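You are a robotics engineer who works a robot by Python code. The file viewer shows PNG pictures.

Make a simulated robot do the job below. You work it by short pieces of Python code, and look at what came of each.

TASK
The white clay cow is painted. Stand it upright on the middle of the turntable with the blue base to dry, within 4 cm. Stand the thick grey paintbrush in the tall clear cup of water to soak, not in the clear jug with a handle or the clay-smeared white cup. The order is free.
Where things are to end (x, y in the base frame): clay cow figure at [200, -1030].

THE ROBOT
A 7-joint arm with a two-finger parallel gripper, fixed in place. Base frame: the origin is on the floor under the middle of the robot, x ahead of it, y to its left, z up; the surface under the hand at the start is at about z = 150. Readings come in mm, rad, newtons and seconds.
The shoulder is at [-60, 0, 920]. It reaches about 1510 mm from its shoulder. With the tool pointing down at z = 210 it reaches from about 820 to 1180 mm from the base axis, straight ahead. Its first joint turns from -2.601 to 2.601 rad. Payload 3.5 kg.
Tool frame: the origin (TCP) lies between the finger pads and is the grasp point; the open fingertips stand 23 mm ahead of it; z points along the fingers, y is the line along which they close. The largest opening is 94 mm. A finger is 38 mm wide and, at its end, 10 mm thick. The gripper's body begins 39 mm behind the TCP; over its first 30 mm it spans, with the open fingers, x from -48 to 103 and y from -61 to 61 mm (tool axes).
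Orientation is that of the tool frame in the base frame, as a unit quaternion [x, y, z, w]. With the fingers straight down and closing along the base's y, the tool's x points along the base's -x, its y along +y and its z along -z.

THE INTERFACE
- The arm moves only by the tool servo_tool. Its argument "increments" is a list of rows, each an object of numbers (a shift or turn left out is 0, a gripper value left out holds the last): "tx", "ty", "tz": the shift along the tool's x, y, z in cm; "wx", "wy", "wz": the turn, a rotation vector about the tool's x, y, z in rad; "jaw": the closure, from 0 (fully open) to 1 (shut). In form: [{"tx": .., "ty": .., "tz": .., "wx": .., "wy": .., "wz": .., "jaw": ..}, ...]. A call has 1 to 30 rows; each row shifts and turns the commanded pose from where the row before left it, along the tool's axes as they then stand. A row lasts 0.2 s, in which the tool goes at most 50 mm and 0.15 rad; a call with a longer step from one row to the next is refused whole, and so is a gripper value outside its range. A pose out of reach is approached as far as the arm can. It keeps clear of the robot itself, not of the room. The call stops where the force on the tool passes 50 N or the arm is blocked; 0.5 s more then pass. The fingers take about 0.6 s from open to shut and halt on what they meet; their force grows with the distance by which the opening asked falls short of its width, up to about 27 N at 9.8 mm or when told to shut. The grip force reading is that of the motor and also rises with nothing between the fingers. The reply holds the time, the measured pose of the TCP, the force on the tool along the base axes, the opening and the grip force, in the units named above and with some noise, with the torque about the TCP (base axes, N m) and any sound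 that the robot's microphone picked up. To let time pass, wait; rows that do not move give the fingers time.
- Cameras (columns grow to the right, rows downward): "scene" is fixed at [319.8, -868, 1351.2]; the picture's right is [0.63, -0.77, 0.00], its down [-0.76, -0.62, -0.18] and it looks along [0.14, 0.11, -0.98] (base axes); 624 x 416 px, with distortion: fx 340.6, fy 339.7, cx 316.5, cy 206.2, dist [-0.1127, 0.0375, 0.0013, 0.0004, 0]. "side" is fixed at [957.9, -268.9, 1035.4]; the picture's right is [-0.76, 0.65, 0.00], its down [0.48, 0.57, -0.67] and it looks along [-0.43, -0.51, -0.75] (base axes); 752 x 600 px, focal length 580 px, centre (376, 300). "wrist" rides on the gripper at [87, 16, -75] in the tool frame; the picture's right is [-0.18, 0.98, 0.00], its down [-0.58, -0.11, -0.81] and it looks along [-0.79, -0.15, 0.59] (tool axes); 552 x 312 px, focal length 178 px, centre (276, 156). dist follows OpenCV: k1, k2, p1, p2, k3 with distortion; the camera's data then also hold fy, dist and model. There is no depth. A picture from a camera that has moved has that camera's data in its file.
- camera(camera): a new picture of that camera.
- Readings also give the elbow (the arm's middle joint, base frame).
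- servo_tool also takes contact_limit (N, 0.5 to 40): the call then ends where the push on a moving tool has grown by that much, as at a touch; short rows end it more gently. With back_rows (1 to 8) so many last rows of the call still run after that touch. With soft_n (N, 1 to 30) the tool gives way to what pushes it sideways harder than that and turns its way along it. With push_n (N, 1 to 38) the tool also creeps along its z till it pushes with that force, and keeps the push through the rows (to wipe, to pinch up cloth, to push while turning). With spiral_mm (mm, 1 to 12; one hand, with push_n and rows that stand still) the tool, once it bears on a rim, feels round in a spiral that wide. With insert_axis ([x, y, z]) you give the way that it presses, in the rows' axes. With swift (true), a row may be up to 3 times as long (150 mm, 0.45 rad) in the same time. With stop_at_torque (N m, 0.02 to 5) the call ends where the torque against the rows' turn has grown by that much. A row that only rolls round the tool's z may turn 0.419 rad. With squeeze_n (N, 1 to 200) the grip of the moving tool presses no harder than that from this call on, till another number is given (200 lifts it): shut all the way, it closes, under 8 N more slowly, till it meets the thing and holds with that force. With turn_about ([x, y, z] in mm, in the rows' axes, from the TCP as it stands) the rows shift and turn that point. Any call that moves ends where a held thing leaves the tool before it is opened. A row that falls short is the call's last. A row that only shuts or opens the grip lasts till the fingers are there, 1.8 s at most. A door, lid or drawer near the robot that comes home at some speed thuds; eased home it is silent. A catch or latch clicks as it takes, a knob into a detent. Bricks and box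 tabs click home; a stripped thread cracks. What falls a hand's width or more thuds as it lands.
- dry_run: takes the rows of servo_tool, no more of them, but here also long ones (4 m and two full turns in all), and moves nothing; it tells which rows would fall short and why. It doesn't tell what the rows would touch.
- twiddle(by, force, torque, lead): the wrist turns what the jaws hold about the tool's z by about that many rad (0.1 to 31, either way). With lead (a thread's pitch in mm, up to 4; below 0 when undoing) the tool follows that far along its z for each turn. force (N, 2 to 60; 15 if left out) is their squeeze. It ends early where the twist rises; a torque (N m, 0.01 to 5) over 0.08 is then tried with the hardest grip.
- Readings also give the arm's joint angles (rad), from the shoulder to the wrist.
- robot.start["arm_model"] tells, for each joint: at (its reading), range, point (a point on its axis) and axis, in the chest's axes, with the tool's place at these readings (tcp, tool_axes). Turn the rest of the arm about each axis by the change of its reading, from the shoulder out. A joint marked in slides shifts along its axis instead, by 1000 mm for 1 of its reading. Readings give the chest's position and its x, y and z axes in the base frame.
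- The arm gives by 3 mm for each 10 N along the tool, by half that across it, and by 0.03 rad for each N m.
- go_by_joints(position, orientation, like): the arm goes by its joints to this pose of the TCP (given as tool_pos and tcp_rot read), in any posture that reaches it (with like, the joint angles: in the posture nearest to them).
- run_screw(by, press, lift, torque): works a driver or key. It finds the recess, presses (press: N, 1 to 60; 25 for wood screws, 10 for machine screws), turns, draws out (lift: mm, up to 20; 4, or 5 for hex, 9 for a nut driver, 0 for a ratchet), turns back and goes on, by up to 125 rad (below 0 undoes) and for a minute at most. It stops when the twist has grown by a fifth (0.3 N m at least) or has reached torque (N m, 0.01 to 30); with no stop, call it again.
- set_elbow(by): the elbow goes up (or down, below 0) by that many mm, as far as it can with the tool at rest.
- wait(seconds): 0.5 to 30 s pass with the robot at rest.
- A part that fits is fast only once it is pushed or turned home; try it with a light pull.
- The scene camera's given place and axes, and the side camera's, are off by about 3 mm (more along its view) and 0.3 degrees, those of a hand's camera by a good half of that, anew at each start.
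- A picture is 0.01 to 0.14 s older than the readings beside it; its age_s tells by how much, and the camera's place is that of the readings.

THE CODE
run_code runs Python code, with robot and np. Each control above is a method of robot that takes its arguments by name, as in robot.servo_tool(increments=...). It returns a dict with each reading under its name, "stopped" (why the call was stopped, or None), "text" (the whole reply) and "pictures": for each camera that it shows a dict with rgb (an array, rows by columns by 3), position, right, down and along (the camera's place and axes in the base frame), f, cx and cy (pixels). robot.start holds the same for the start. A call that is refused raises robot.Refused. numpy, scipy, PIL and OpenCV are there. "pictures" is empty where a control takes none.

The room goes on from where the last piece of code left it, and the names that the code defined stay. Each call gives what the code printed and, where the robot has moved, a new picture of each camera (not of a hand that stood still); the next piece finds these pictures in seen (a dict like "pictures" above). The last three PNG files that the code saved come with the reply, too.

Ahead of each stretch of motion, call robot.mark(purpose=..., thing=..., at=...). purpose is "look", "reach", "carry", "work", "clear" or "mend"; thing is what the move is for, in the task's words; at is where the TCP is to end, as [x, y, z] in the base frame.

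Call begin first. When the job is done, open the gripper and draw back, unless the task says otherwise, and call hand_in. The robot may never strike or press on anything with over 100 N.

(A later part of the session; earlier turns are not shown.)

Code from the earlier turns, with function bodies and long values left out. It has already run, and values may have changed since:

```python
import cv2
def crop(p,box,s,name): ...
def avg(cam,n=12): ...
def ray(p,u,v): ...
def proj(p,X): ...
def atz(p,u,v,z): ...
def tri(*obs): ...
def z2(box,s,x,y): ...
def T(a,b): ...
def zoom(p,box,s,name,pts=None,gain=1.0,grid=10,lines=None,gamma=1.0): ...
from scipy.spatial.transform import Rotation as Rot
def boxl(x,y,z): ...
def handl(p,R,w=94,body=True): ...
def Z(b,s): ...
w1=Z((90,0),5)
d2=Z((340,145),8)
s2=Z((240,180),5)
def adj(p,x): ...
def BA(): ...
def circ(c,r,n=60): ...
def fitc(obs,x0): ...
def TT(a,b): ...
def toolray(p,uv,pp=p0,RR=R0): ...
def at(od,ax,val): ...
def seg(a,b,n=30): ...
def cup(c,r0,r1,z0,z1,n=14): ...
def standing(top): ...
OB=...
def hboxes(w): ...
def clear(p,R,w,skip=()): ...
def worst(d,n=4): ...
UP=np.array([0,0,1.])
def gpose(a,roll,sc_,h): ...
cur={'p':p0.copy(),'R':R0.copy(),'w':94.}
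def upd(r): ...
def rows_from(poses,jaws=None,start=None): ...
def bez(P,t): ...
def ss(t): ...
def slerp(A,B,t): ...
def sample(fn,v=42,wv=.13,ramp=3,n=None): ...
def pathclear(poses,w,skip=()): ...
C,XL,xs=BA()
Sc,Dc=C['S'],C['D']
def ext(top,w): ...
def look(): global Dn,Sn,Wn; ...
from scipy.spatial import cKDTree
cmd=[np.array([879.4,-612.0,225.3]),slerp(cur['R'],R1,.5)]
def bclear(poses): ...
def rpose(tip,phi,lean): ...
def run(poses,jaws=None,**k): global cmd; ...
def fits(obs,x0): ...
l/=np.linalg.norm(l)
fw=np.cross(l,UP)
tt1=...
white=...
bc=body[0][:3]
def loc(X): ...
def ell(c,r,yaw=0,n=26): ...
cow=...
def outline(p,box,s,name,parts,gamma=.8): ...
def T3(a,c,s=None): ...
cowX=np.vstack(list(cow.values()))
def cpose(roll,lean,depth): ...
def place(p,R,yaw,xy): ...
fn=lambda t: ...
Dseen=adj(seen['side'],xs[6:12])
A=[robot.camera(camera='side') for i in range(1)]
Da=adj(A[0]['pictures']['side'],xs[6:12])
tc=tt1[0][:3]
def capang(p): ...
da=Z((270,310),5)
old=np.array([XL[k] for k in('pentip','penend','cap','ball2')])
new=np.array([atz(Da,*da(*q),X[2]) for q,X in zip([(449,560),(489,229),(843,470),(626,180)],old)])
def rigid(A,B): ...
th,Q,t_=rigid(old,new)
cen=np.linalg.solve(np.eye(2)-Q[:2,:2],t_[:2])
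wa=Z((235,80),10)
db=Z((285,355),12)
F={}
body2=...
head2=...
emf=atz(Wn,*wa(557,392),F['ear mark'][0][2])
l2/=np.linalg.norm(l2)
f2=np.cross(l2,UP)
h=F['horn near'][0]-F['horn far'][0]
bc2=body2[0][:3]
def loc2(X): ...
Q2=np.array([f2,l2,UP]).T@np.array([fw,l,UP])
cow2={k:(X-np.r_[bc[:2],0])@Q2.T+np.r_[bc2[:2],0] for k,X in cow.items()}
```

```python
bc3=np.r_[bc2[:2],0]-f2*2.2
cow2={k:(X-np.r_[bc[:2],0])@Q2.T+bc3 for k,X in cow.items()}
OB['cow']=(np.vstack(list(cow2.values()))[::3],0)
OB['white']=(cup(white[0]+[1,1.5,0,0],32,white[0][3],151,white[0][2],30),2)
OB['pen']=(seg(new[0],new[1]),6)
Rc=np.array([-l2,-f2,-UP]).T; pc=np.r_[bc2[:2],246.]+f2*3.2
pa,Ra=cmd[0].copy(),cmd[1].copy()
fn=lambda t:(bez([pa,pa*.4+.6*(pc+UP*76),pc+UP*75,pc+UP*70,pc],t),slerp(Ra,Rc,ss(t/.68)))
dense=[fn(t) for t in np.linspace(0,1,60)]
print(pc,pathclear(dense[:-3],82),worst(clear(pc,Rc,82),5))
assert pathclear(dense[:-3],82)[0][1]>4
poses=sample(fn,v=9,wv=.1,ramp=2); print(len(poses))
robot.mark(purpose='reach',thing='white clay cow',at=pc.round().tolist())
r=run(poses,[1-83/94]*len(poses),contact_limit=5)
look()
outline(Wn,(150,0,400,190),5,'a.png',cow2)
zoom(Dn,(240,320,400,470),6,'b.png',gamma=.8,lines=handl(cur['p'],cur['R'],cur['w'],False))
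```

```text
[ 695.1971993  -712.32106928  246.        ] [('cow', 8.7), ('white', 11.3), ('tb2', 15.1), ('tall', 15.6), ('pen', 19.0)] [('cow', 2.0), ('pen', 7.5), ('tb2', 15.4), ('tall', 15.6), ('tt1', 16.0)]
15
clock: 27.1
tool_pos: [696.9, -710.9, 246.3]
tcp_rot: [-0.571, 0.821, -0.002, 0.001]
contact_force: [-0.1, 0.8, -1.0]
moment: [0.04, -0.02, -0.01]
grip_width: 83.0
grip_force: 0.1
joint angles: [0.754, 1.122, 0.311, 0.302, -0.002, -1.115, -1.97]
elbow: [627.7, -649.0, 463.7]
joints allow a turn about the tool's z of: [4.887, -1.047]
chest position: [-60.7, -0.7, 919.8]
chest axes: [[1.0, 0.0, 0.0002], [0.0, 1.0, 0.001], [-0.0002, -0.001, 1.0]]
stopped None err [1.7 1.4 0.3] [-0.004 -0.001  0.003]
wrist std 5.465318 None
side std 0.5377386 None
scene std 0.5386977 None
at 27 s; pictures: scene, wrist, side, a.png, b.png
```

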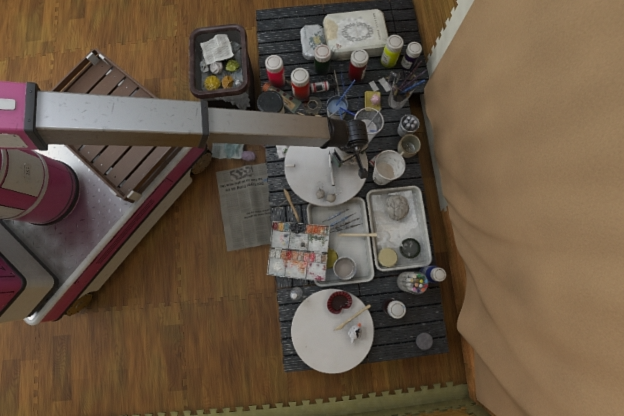

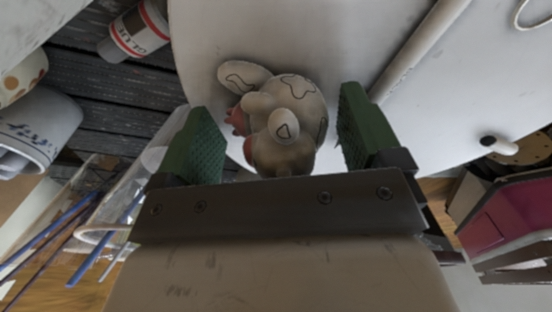

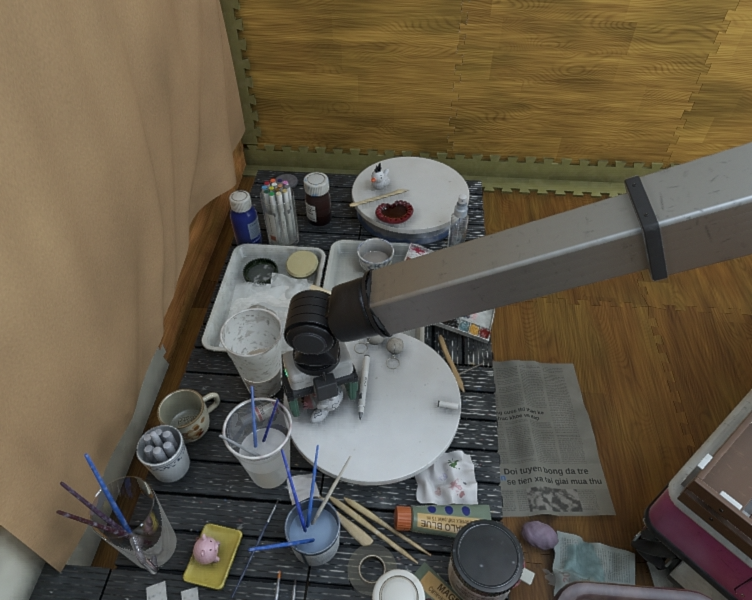

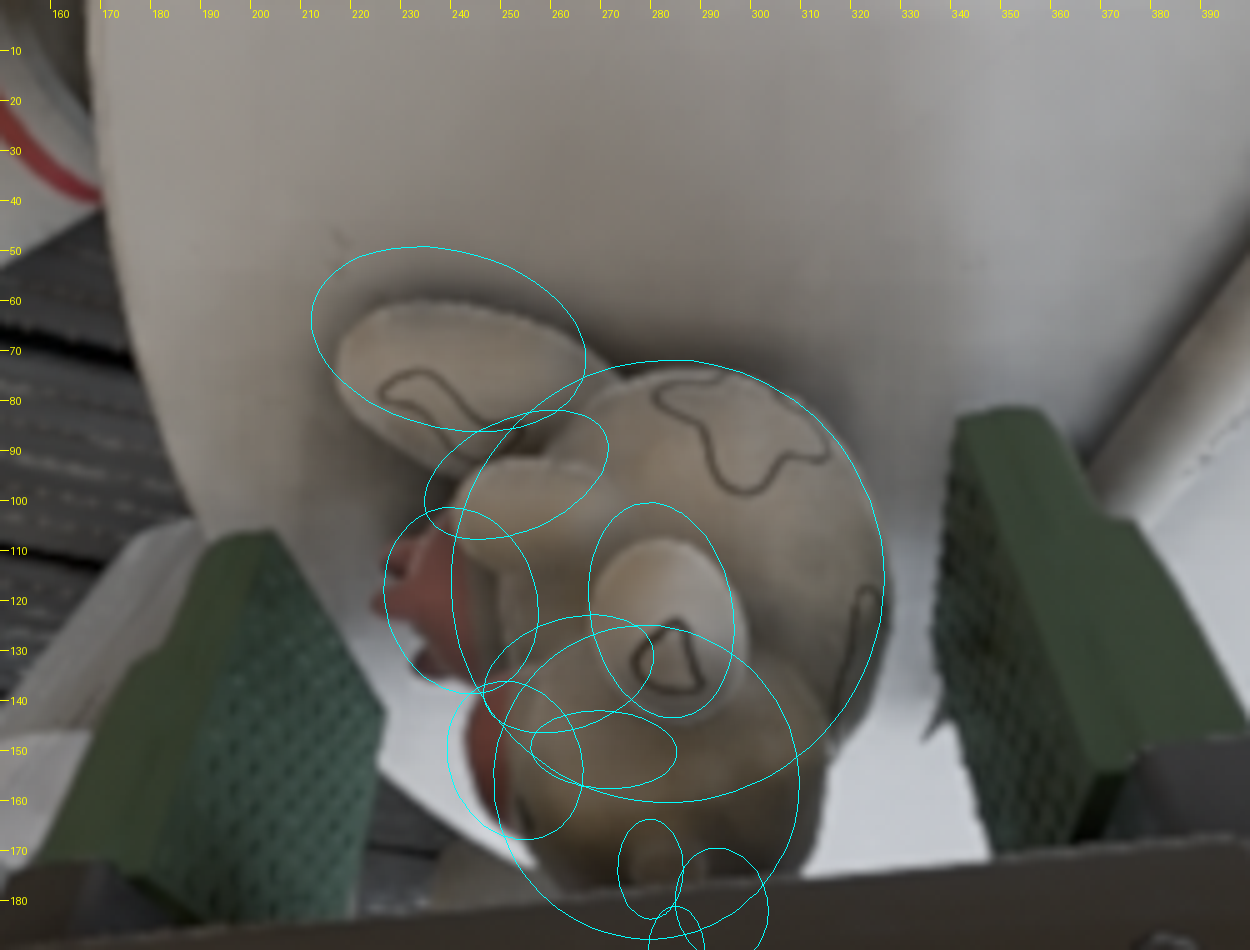

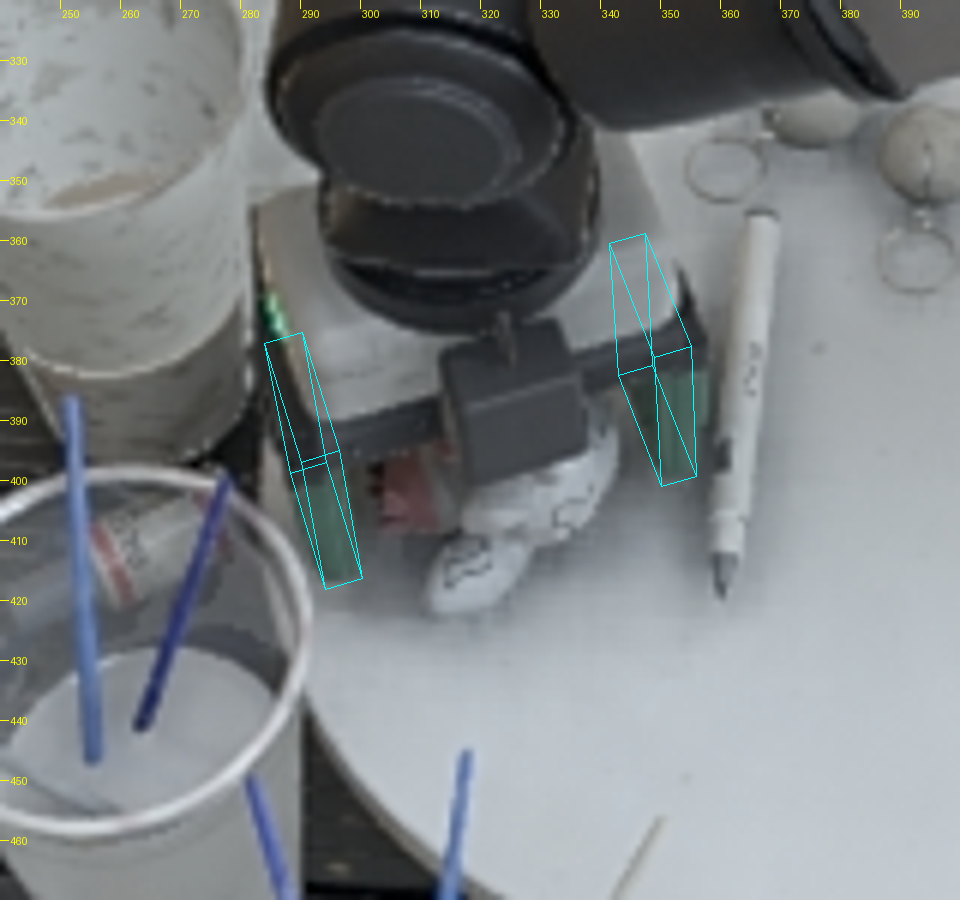

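```python
r=upd(robot.servo_tool(increments=[{'jaw':1.0}],squeeze_n=12))
look(); Wg=Wn
outline(Wn,(150,0,400,190),5,'a.png',{'b':cow2['body'],'e':cow2['earR']})
zoom(Dn,(270,310,480,500),5,'b.png',gamma=.8); print(capang(Dn))
```

```text
clock: 28.5
tool_pos: [697.3, -711.1, 246.2]
tcp_rot: [-0.571, 0.821, -0.001, 0.003]
contact_force: [1.1, -1.3, 1.7]
mean force: [0.02, -0.09, 0.28]
moment: [-0.02, 0.01, 0.03]
grip_width: 66.9
grip_force: 10.4
joint angles: [0.754, 1.122, 0.311, 0.302, 0.002, -1.117, -1.972]
elbow: [630.0, -648.7, 463.7]
joints allow a turn about the tool's z of: [4.887, -1.047]
chest position: [-60.7, -0.7, 919.8]
chest axes: [[1.0, 0.0, 0.0003], [0.0, 1.0, 0.001], [-0.0003, -0.001, 1.0]]
wrist std 6.338204 None
side std 0.5376696 None
scene std 0.5370267 None
(np.float32(165.39319), np.float64(23.5))
at 29 s; pictures: scene, wrist, side, a.png, b.png
```

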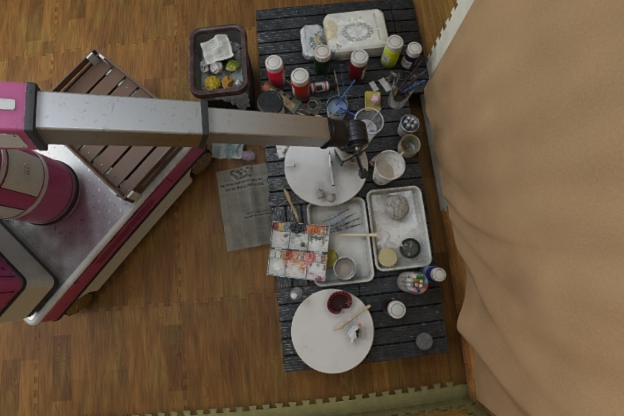

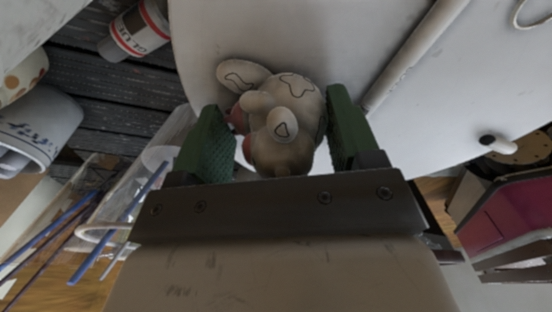

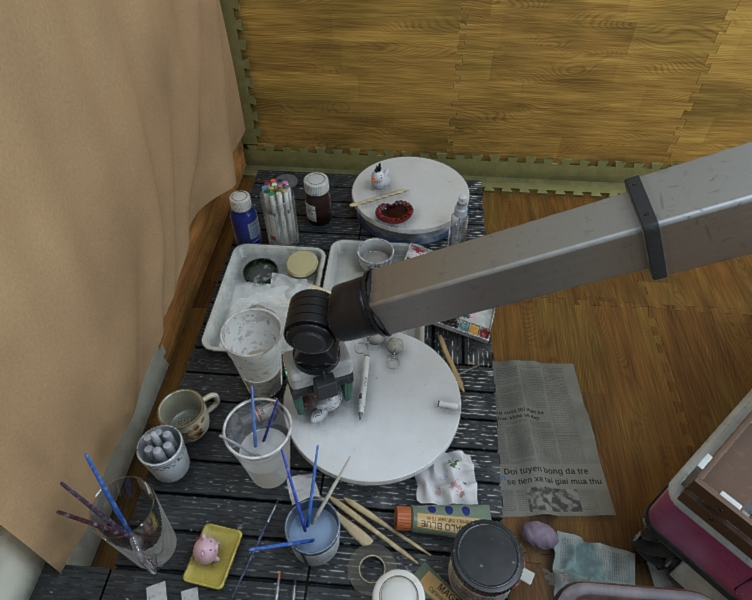

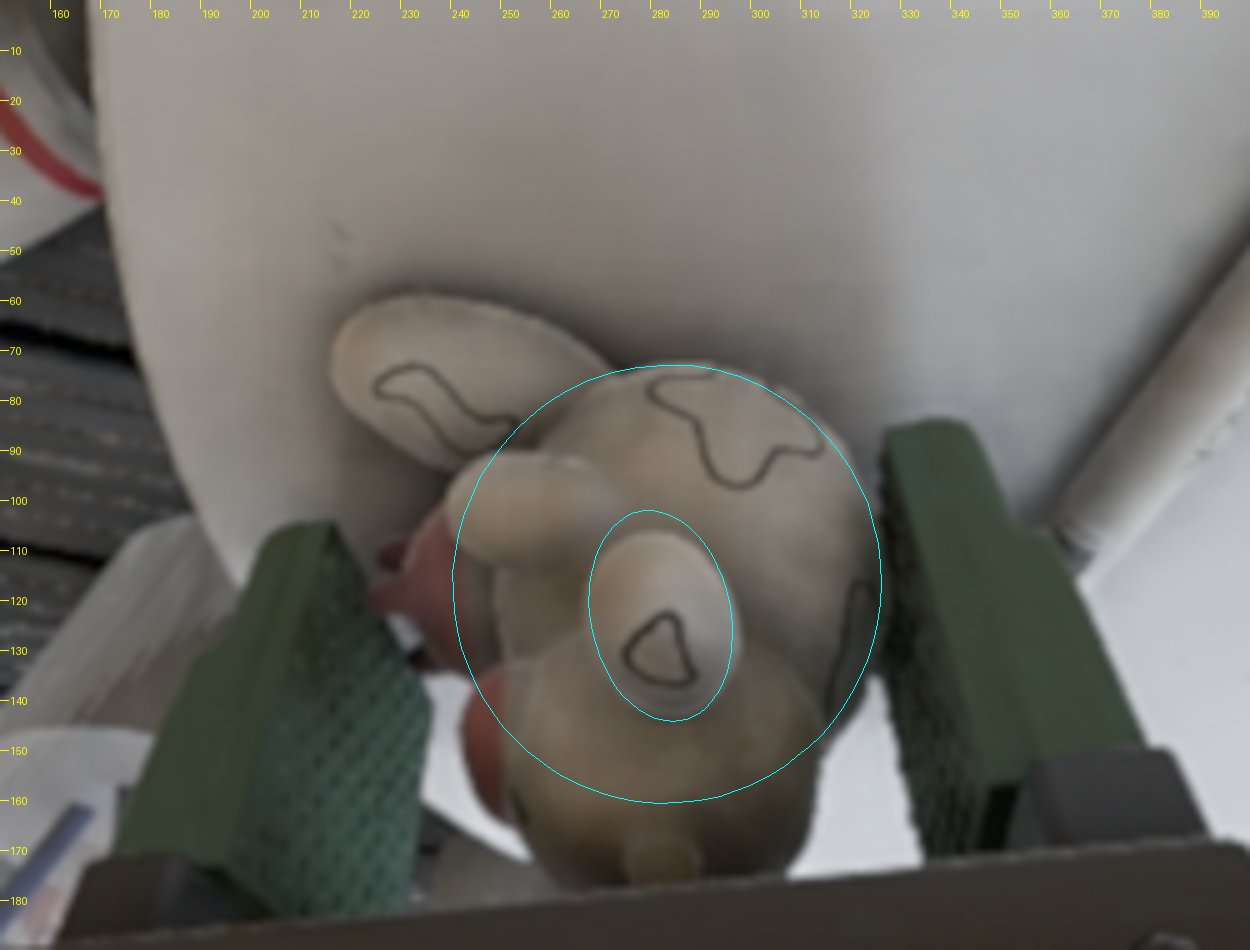

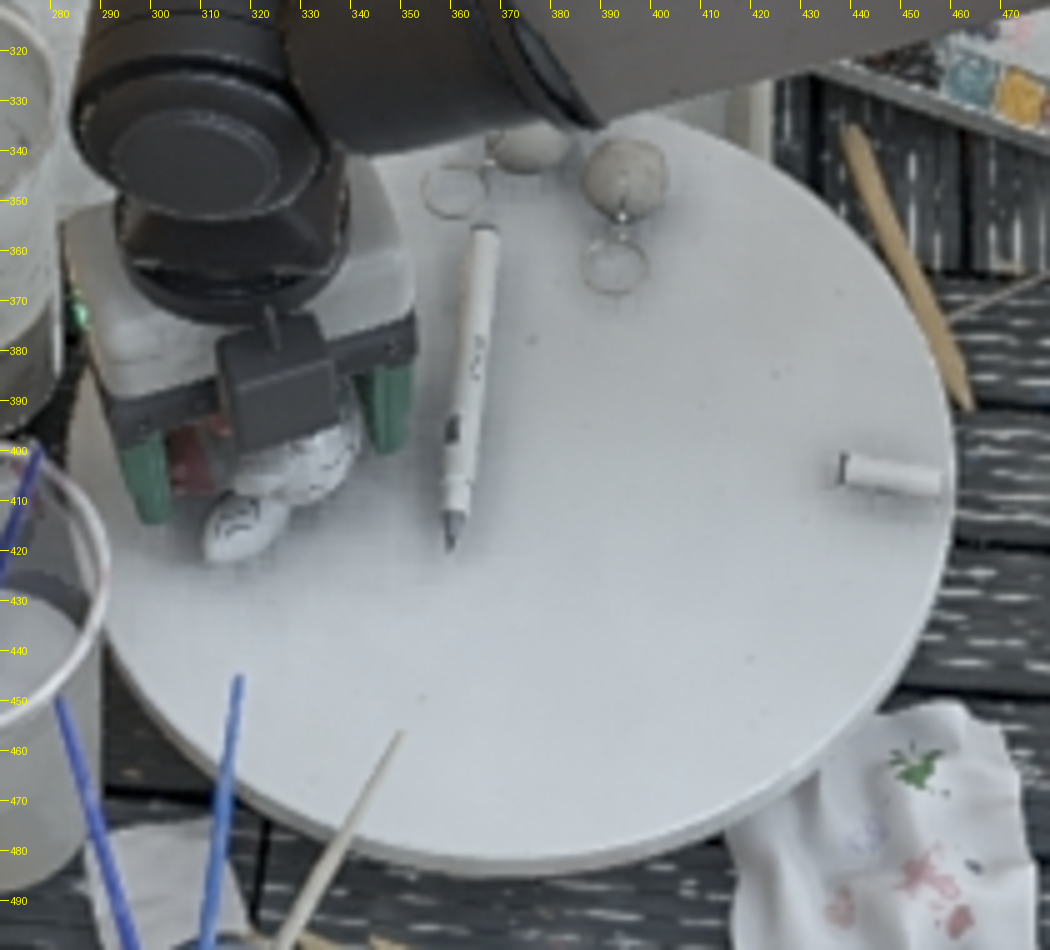

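```python
OB.pop('cow'); OB.pop('pen')
pa=np.array([696.9,-711.2,246.2]); Ra=cur['R'].copy(); cmd=[pa.copy(),Ra.copy()]
bct=Ra.T@(bc3+UP*231-pa); print('body centre in tool',bct)
cowT=(np.vstack(list(cow2.values()))[::7]-pa)@Ra
c3=np.array([626,-668.5,0])
def arc(t,A=-16):
    Q=Rot.from_euler('z',A*t,degrees=True).as_matrix(); return c3+Q@(pa-c3),Q@Ra
for A in(-10,-13,-16,-19,-22): print(A,worst(clear(*arc(1,A),67),2))
Aa=-16 if worst(clear(*arc(1,-16),67),1)[0][1]>9 else -13
poses=sample(lambda t:arc(t,Aa),v=3.5,wv=.045); poses+=[poses[-1]]; print(Aa,len(poses))
robot.mark(purpose='mend',thing='turntable under the white clay cow',at=poses[-1][0].round().tolist())
r=run(poses,push_n=2)
look()
zoom(Wn,(150,0,400,190),4,'a.png',gamma=.8)
zoom(Dn,(270,310,480,500),5,'b.png',gamma=.8,pts=np.array([XL[k] for k in('pentip','penend','cap','ball1','ball2')])); print(capang(Dn))
```

```text
body centre in tool [ 1.6873554   6.68319316 15.1600515 ]
-10 [('tt1', 16.3), ('white', 20.6)]
-13 [('tt1', 16.3), ('white', 18.2)]
-16 [('tt1', 16.3), ('white', 16.7)]
-19 [('tt1', 16.3), ('white', 16.5)]
-22 [('tt1', 16.3), ('white', 17.4)]
-16 11
clock: 30.9
tool_pos: [681.4, -730.1, 247.5]
tcp_rot: [-0.453, 0.891, -0.001, 0.002]
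contact_force: [-0.4, 1.2, 1.2]
moment: [-0.03, 0.0, -0.03]
grip_width: 66.8
grip_force: 9.8
joint angles: [0.777, 1.122, 0.311, 0.302, 0.002, -1.119, -1.719]
elbow: [618.2, -667.5, 463.1]
joints allow a turn about the tool's z of: [4.712, -1.222]
chest position: [-60.7, -0.7, 919.8]
chest axes: [[1.0, 0.0, 0.0003], [0.0, 1.0, 0.001], [-0.0003, -0.001, 1.0]]
stopped None err [-1.  -1.   1.3] [ 0.001 -0.001  0.005]
wrist std 6.1358333 None
side std 0.5378081 None
scene std 0.536898 None
(np.float32(156.10278), np.float64(7.75))
at 31 s; pictures: scene, wrist, side, a.png, b.png
```

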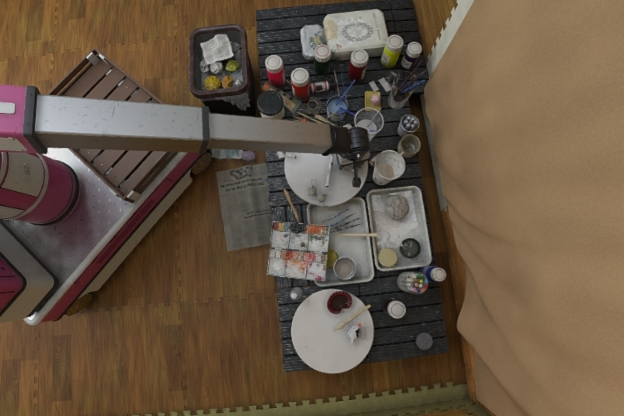

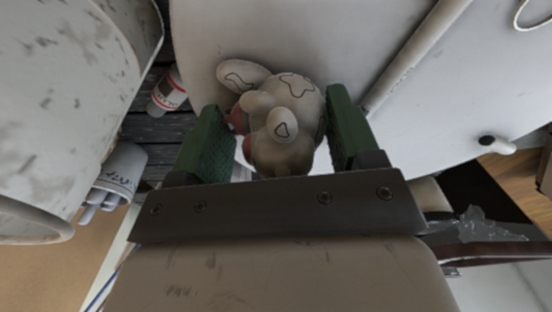

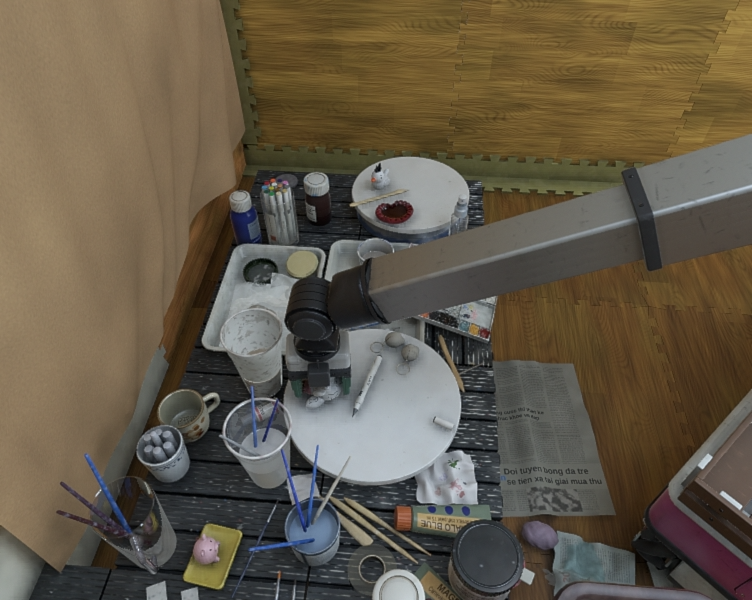

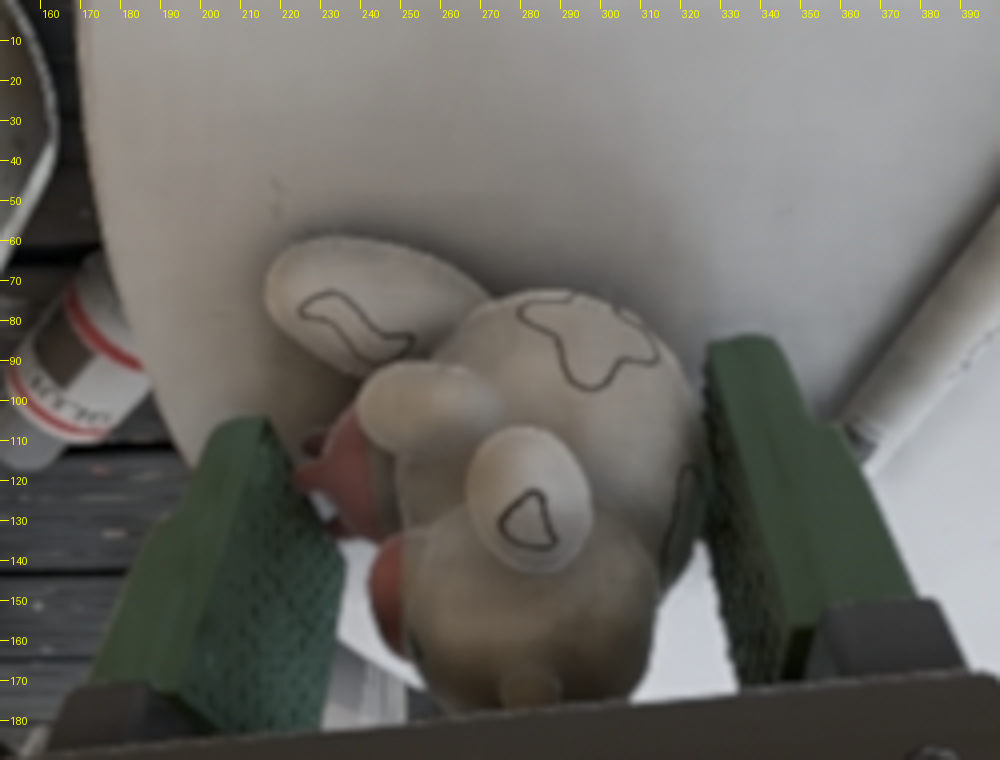

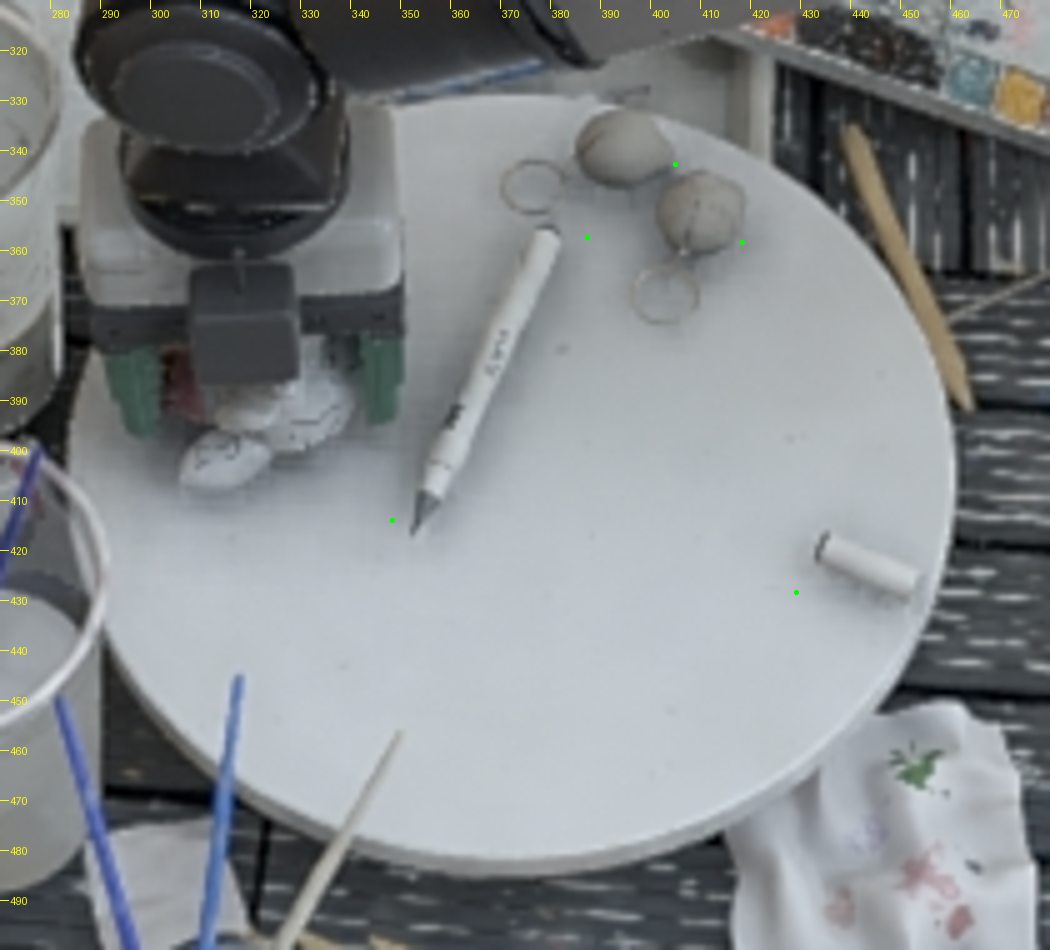

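```python
pa=np.array([681.8,-729.8,246.6]); Ra=cur['R'].copy(); cmd=[pa.copy(),Ra.copy()]
fa=np.radians(-140); ft=np.array([np.cos(fa),np.sin(fa),0]); lt=np.cross(UP,ft)
Rp=np.array([-lt,-ft,-UP]).T
bct=np.array([2.,5.8,15.2])
pp=np.array([183.5,-1031.5,231.])-Rp@bct; pph=pp+UP*28
fn=lambda t:(bez([pa,pa+UP*110,pa+[-70,0,170],pph+[90,50,130],pph+UP*85,pph],t),slerp(Ra,Rp,ss((t-.15)/.75)))
dense=[fn(t) for t in np.linspace(0,1,100)]
def cclear(poses,skip=('tt1',)):
    T_=cKDTree(np.vstack([p+cowT[::3]@R.T for p,R in poses])); return worst({k:round(float(T_.query(Y)[0].min()-r_),1) for k,(Y,r_) in OB.items() if k not in skip},4)
print(pp,pathclear(dense,67),cclear(dense),cclear([(pp,Rp)]),worst(clear(pp,Rp,86)))
poses=sample(fn,v=lambda t:min(42,18+160*t,18+160*(1-t)),wv=.135); print(len(poses))
dr=robot.dry_run(increments=rows_from(poses+[(pp,Rp)],start=cmd))['text']; print(dr)
assert 'every row' in dr and pathclear(dense,67)[0][1]>12
robot.mark(purpose='carry',thing='white clay cow',at=pp.round().tolist())
r=run(poses)
look()
zoom(Wn,(100,0,500,200),3,'a.png',gamma=.8,pts=np.array([XL['sticktip'],XL['stickend'],XL['spot1'],XL['spot2'],[183.5,-1031.5,207]]),lines=[circ([183.5,-1031.5,210],21)])
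zoom(Dn,(340,120,490,255),7,'b.png',gamma=.8,pts=np.array([XL['sticktip']]),lines=[circ([183.5,-1031.5,210],21)])
```

```text
[  180.34251745 -1036.76025702   246.2       ] [('white', 16.5), ('tt1', 16.7), ('tb2', 36.9), ('stick', 37.8), ('heart', 39.1)] [('stick', 24.5), ('birdtail', 29.6), ('bird', 35.9), ('white', 39.8)] [('stick', 8.9), ('bird', 31.0), ('birdtail', 34.9), ('heart', 43.0)] [('heart', 15.2), ('stick', 17.1), ('birdtail', 39.8), ('bird', 43.9)]
22
every row is in reach
clock: 35.8
tool_pos: [179.0, -1034.8, 275.7]
tcp_rot: [0.422, 0.906, -0.001, 0.001]
contact_force: [0.0, 0.8, -1.6]
moment: [-0.04, -0.02, 0.02]
grip_width: 66.8
grip_force: 10.2
joint angles: [1.342, 1.154, 0.314, 0.307, -0.002, -1.148, -0.469]
elbow: [162.8, -943.8, 491.2]
joints allow a turn about the tool's z of: [3.491, -2.443]
chest position: [-61.0, -1.3, 919.7]
chest axes: [[1.0, -0.0001, 0.0006], [0.0001, 1.0, 0.0016], [-0.0006, -0.0016, 1.0]]
stopped None err [-1.3  2.   1.5] [-0.001  0.003  0.001]
wrist std 4.1499195 None
side std 0.5368771 None
scene std 0.537072 None
at 36 s; pictures: scene, wrist, side, a.png, b.png
```

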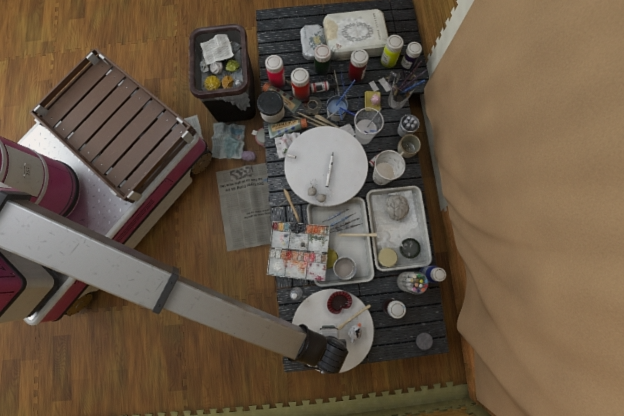

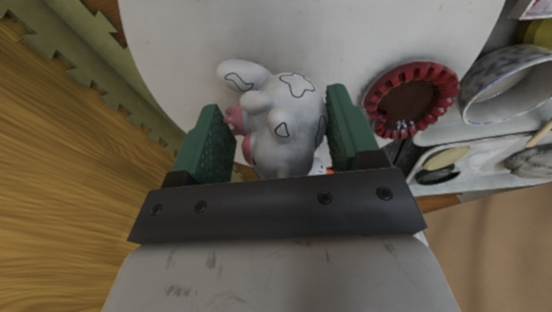

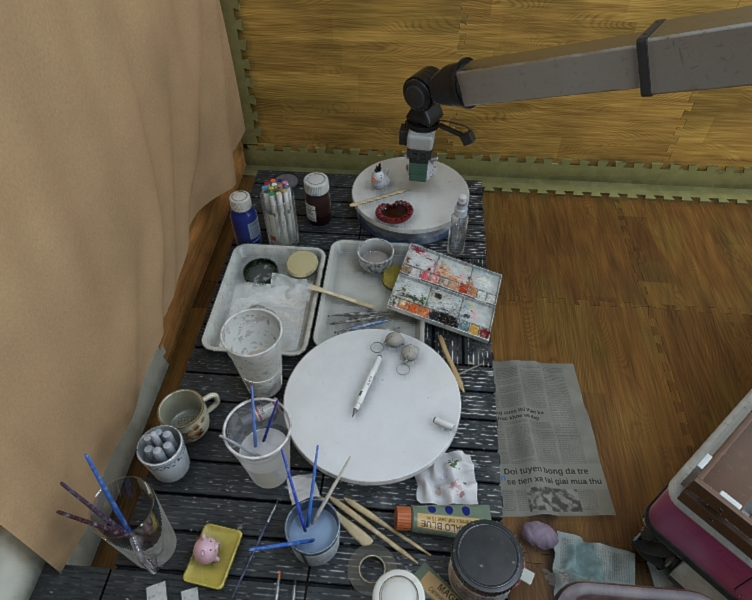

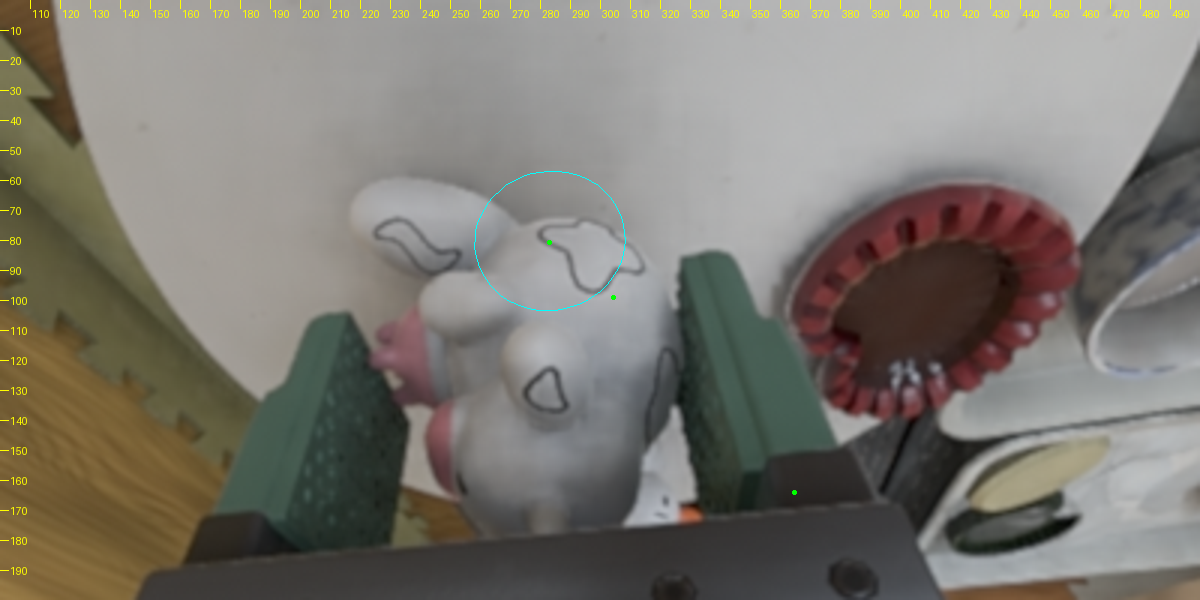

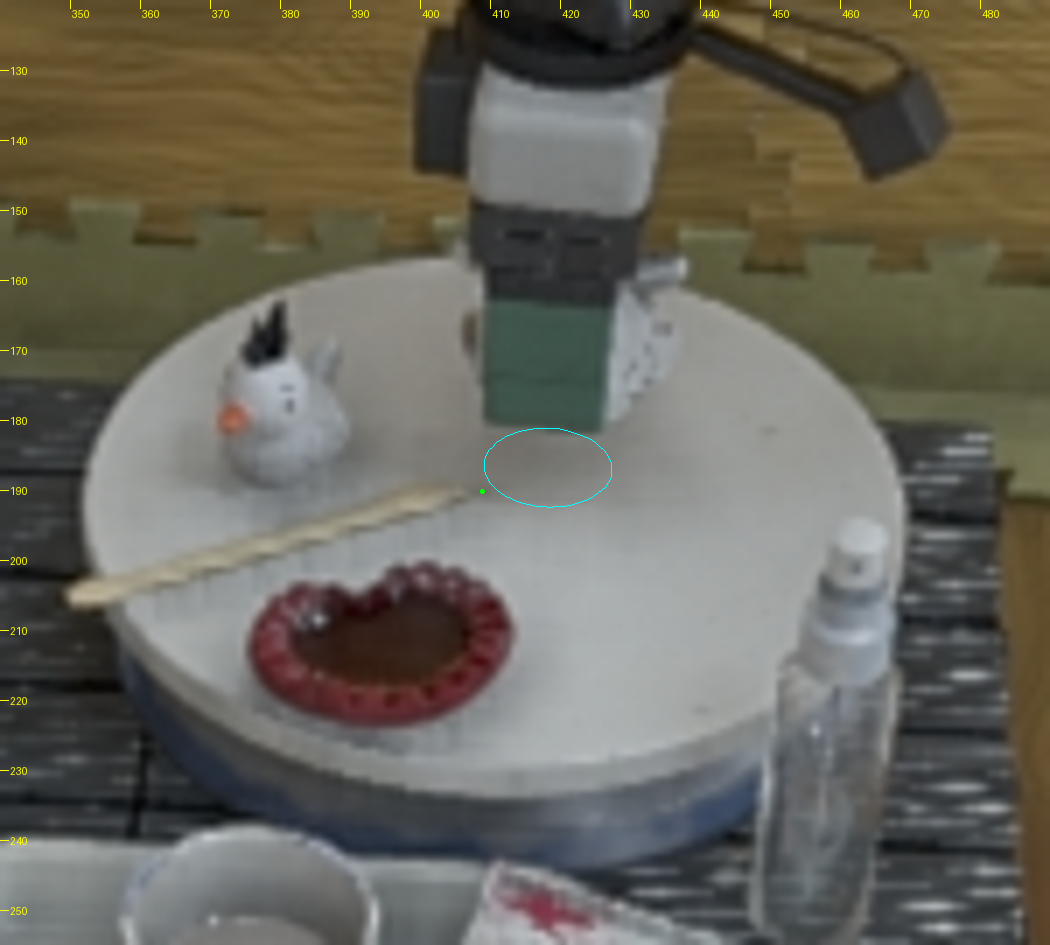

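```python
w5=Z((100,0),3); W5=Wn
tt2=fitc([(Dc,[d2(*q) for q in [(96,370),(560,94),(1035,380),(590,682)]]),(Sc,[s2(*q) for q in [(256,755),(460,543),(669,755),(462,968)]]),(C['W'],[w1(*q) for q in[(68,0),(300,295),(540,373),(738,120)]]),(Wn,[w5(*q) for q in[(56,0),(88,145),(160,285),(255,398),(1143,160),(1199,45)]])],[200,-1030,206,130]);print('tt2',tt2)
pa,Ra=cmd[0].copy(),cmd[1].copy()
dz=np.cumsum([4,5,5,4,3,2,1.5,1.5,1.2,1.2,1.2,1.2,1.2,1.2,1.2])
r=run([(pa-UP*d+np.array([1.,-1.,0])*min(1,d/18),Ra) for d in dz],contact_limit=2.5)
look()
zoom(Wn,(100,0,500,200),3,'a.png',gamma=.8)
zoom(Dn,(340,120,490,255),7,'b.png',gamma=.8,pts=np.array([XL['sticktip']]))
```

```text
tt2 (array([  204.5, -1033.9,   207.5,   134.8]), np.float64(4.2))
clock: 38.5
tool_pos: [180.4, -1037.1, 246.0]
tcp_rot: [0.422, 0.906, -0.001, 0.001]
contact_force: [0.1, -0.9, -0.8]
moment: [-0.01, 0.01, 0.01]
grip_width: 66.8
grip_force: 9.8
joint angles: [1.342, 1.133, 0.321, 0.314, -0.002, -1.127, -0.469]
elbow: [159.4, -947.9, 466.2]
joints allow a turn about the tool's z of: [3.316, -2.443]
chest position: [-61.0, -1.2, 919.8]
chest axes: [[1.0, 0.0, 0.0006], [0.0, 1.0, 0.0016], [-0.0006, -0.0016, 1.0]]
stopped in row 11: the force on the tool changed by as much as was asked; the commanded pose now lies on the row's line, as far along as the tool got
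stopped stopped in row 11: the force on the tool changed by as much as was asked; the commanded pose now lies on the row's line, as far along as the tool got err [-0.9  0.7  6.2] [-0.001  0.003  0.001]
wrist std 5.911075 None
side std 0.53746593 None
scene std 0.5376292 None
at 38 s; pictures: scene, wrist, side, a.png, b.png
```

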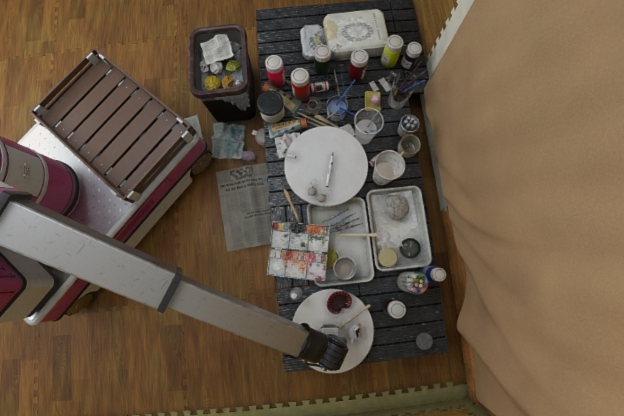

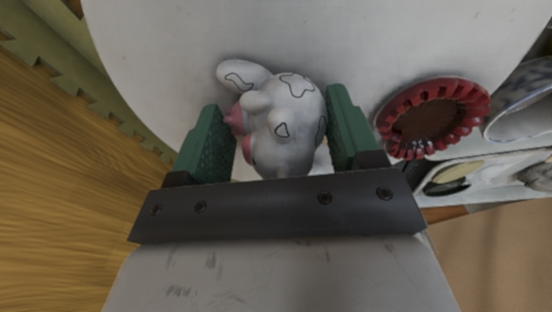

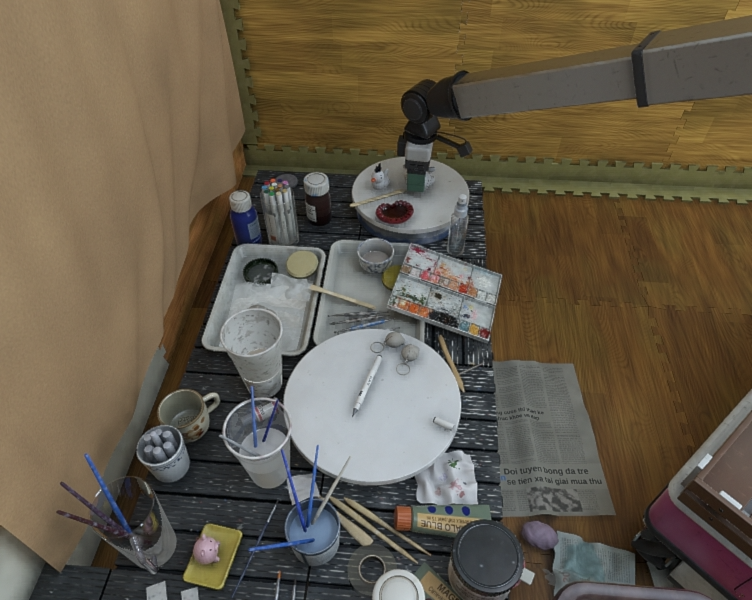

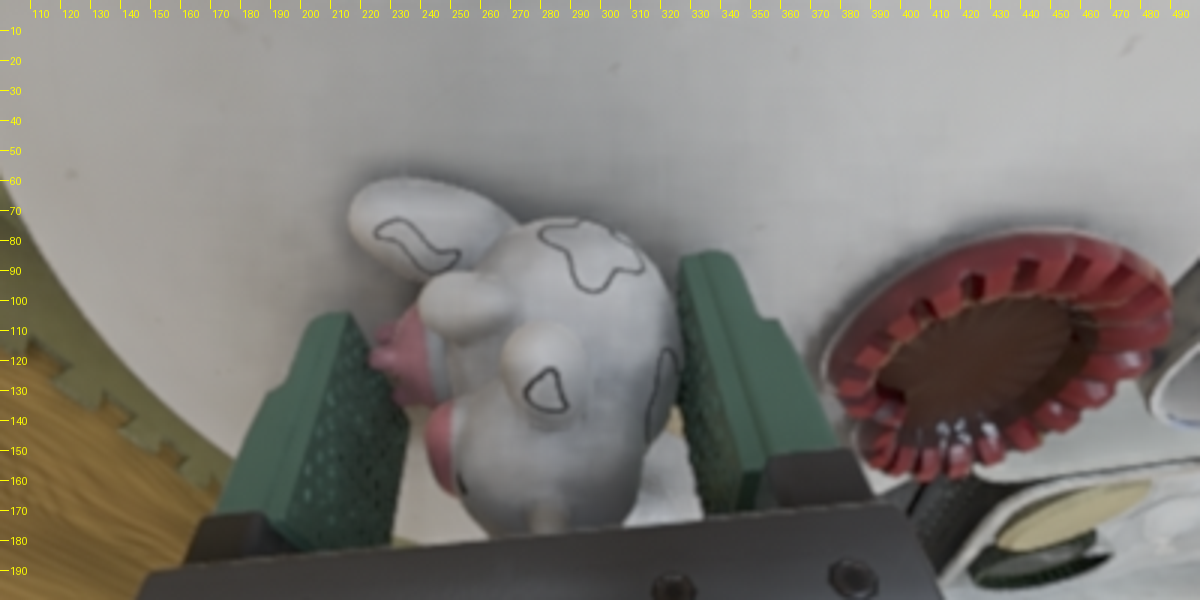

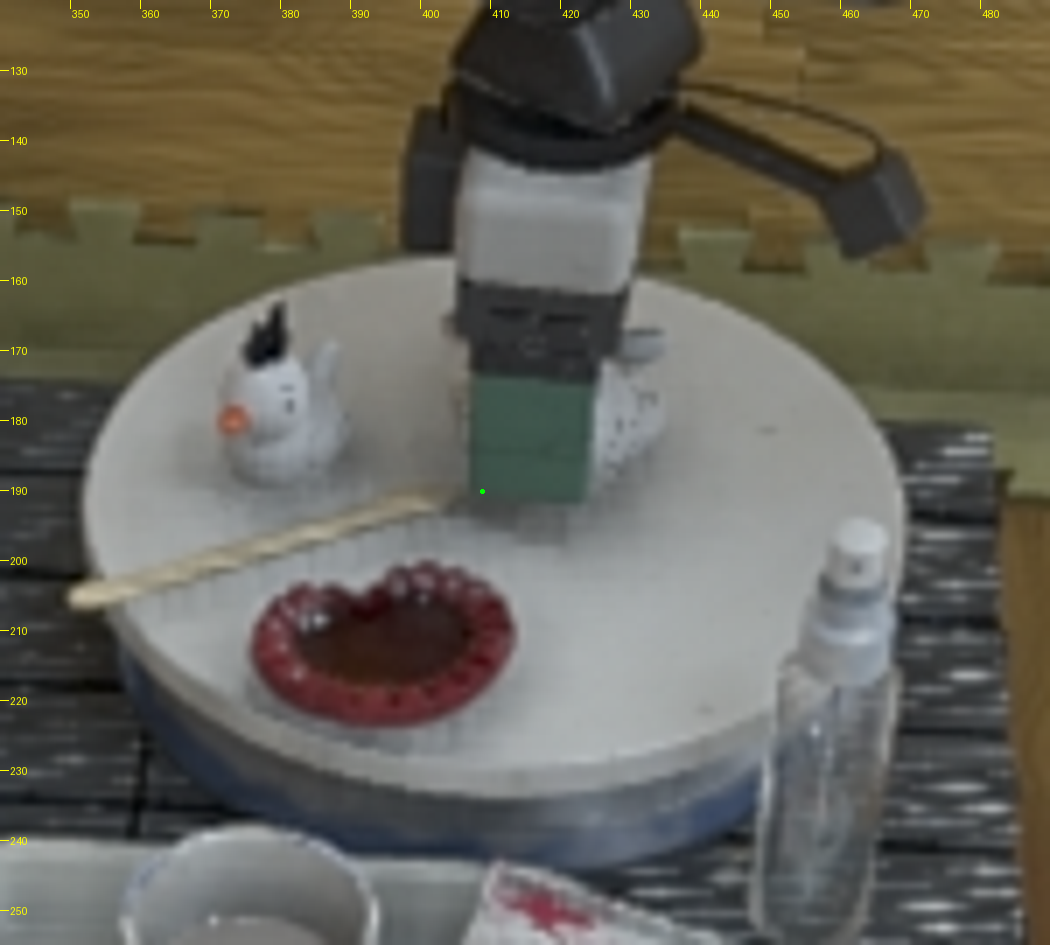

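```python
pa,Ra=cmd[0].copy(),cmd[1].copy()
pe=pa+np.array([-45,115,230.])
robot.mark(purpose='clear',thing='white clay cow',at=pe.round().tolist())
r=upd(robot.servo_tool(increments=[{'jaw':0.0}]))
assert r['grip_width']>85
fn=lambda t:(bez([pa,pa+UP*110,pa+UP*190,pe],t),Ra)
poses=sample(fn,v=lambda t:min(42,22+80*t)); print(pathclear(poses,94))
r=run(poses)
look()
zoom(Dn,(340,135,490,255),7,'a.png',gamma=.8,lines=[circ([200,-1030,207],40)])
zoom(Sn,(285,280,385,380),10,'b.png',gamma=.8,lines=[circ([200,-1030,231],40)])
zoom(Dn,(190,360,380,590),5,'c.png',gamma=.8)
```

```text
clock: 39.0
tool_pos: [182.5, -1037.2, 248.0]
tcp_rot: [0.422, 0.906, -0.001, 0.001]
contact_force: [-0.5, -0.4, 0.0]
mean force: [0.02, -0.11, -0.2]
moment: [0.02, 0.0, -0.01]
grip_width: 93.5
grip_force: 0.0
joint angles: [1.34, 1.133, 0.321, 0.314, -0.002, -1.127, -0.469]
elbow: [159.4, -947.9, 466.2]
joints allow a turn about the tool's z of: [3.316, -2.443]
chest position: [-61.0, -1.2, 919.8]
chest axes: [[1.0, 0.0, 0.0006], [0.0, 1.0, 0.0015], [-0.0006, -0.0015, 1.0]]
[('heart', 13.5), ('stick', 22.2), ('birdtail', 42.3), ('bird', 47.4), ('spray', 90.3)]
clock: 41.6
tool_pos: [137.8, -919.5, 478.2]
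tcp_rot: [0.422, 0.906, -0.001, 0.001]
contact_force: [0.0, -0.1, -0.8]
moment: [0.01, 0.0, 0.03]
grip_width: 93.5
grip_force: 0.0
joint angles: [1.36, 1.293, 0.222, 0.215, 0.0, -1.288, -0.487]
elbow: [114.9, -825.2, 679.1]
joints allow a turn about the tool's z of: [3.491, -2.443]
chest position: [-61.0, -1.0, 919.8]
chest axes: [[1.0, 0.0, 0.0006], [0.0, 1.0, 0.0013], [-0.0006, -0.0013, 1.0]]
stopped None err [2.4 2.6 2.2] [0. 0. 0.]
wrist std 3.2899916 None
side std 0.53733146 None
scene std 0.53813916 None
at 42 s; pictures: scene, wrist, side, a.png, b.png, c.png
```

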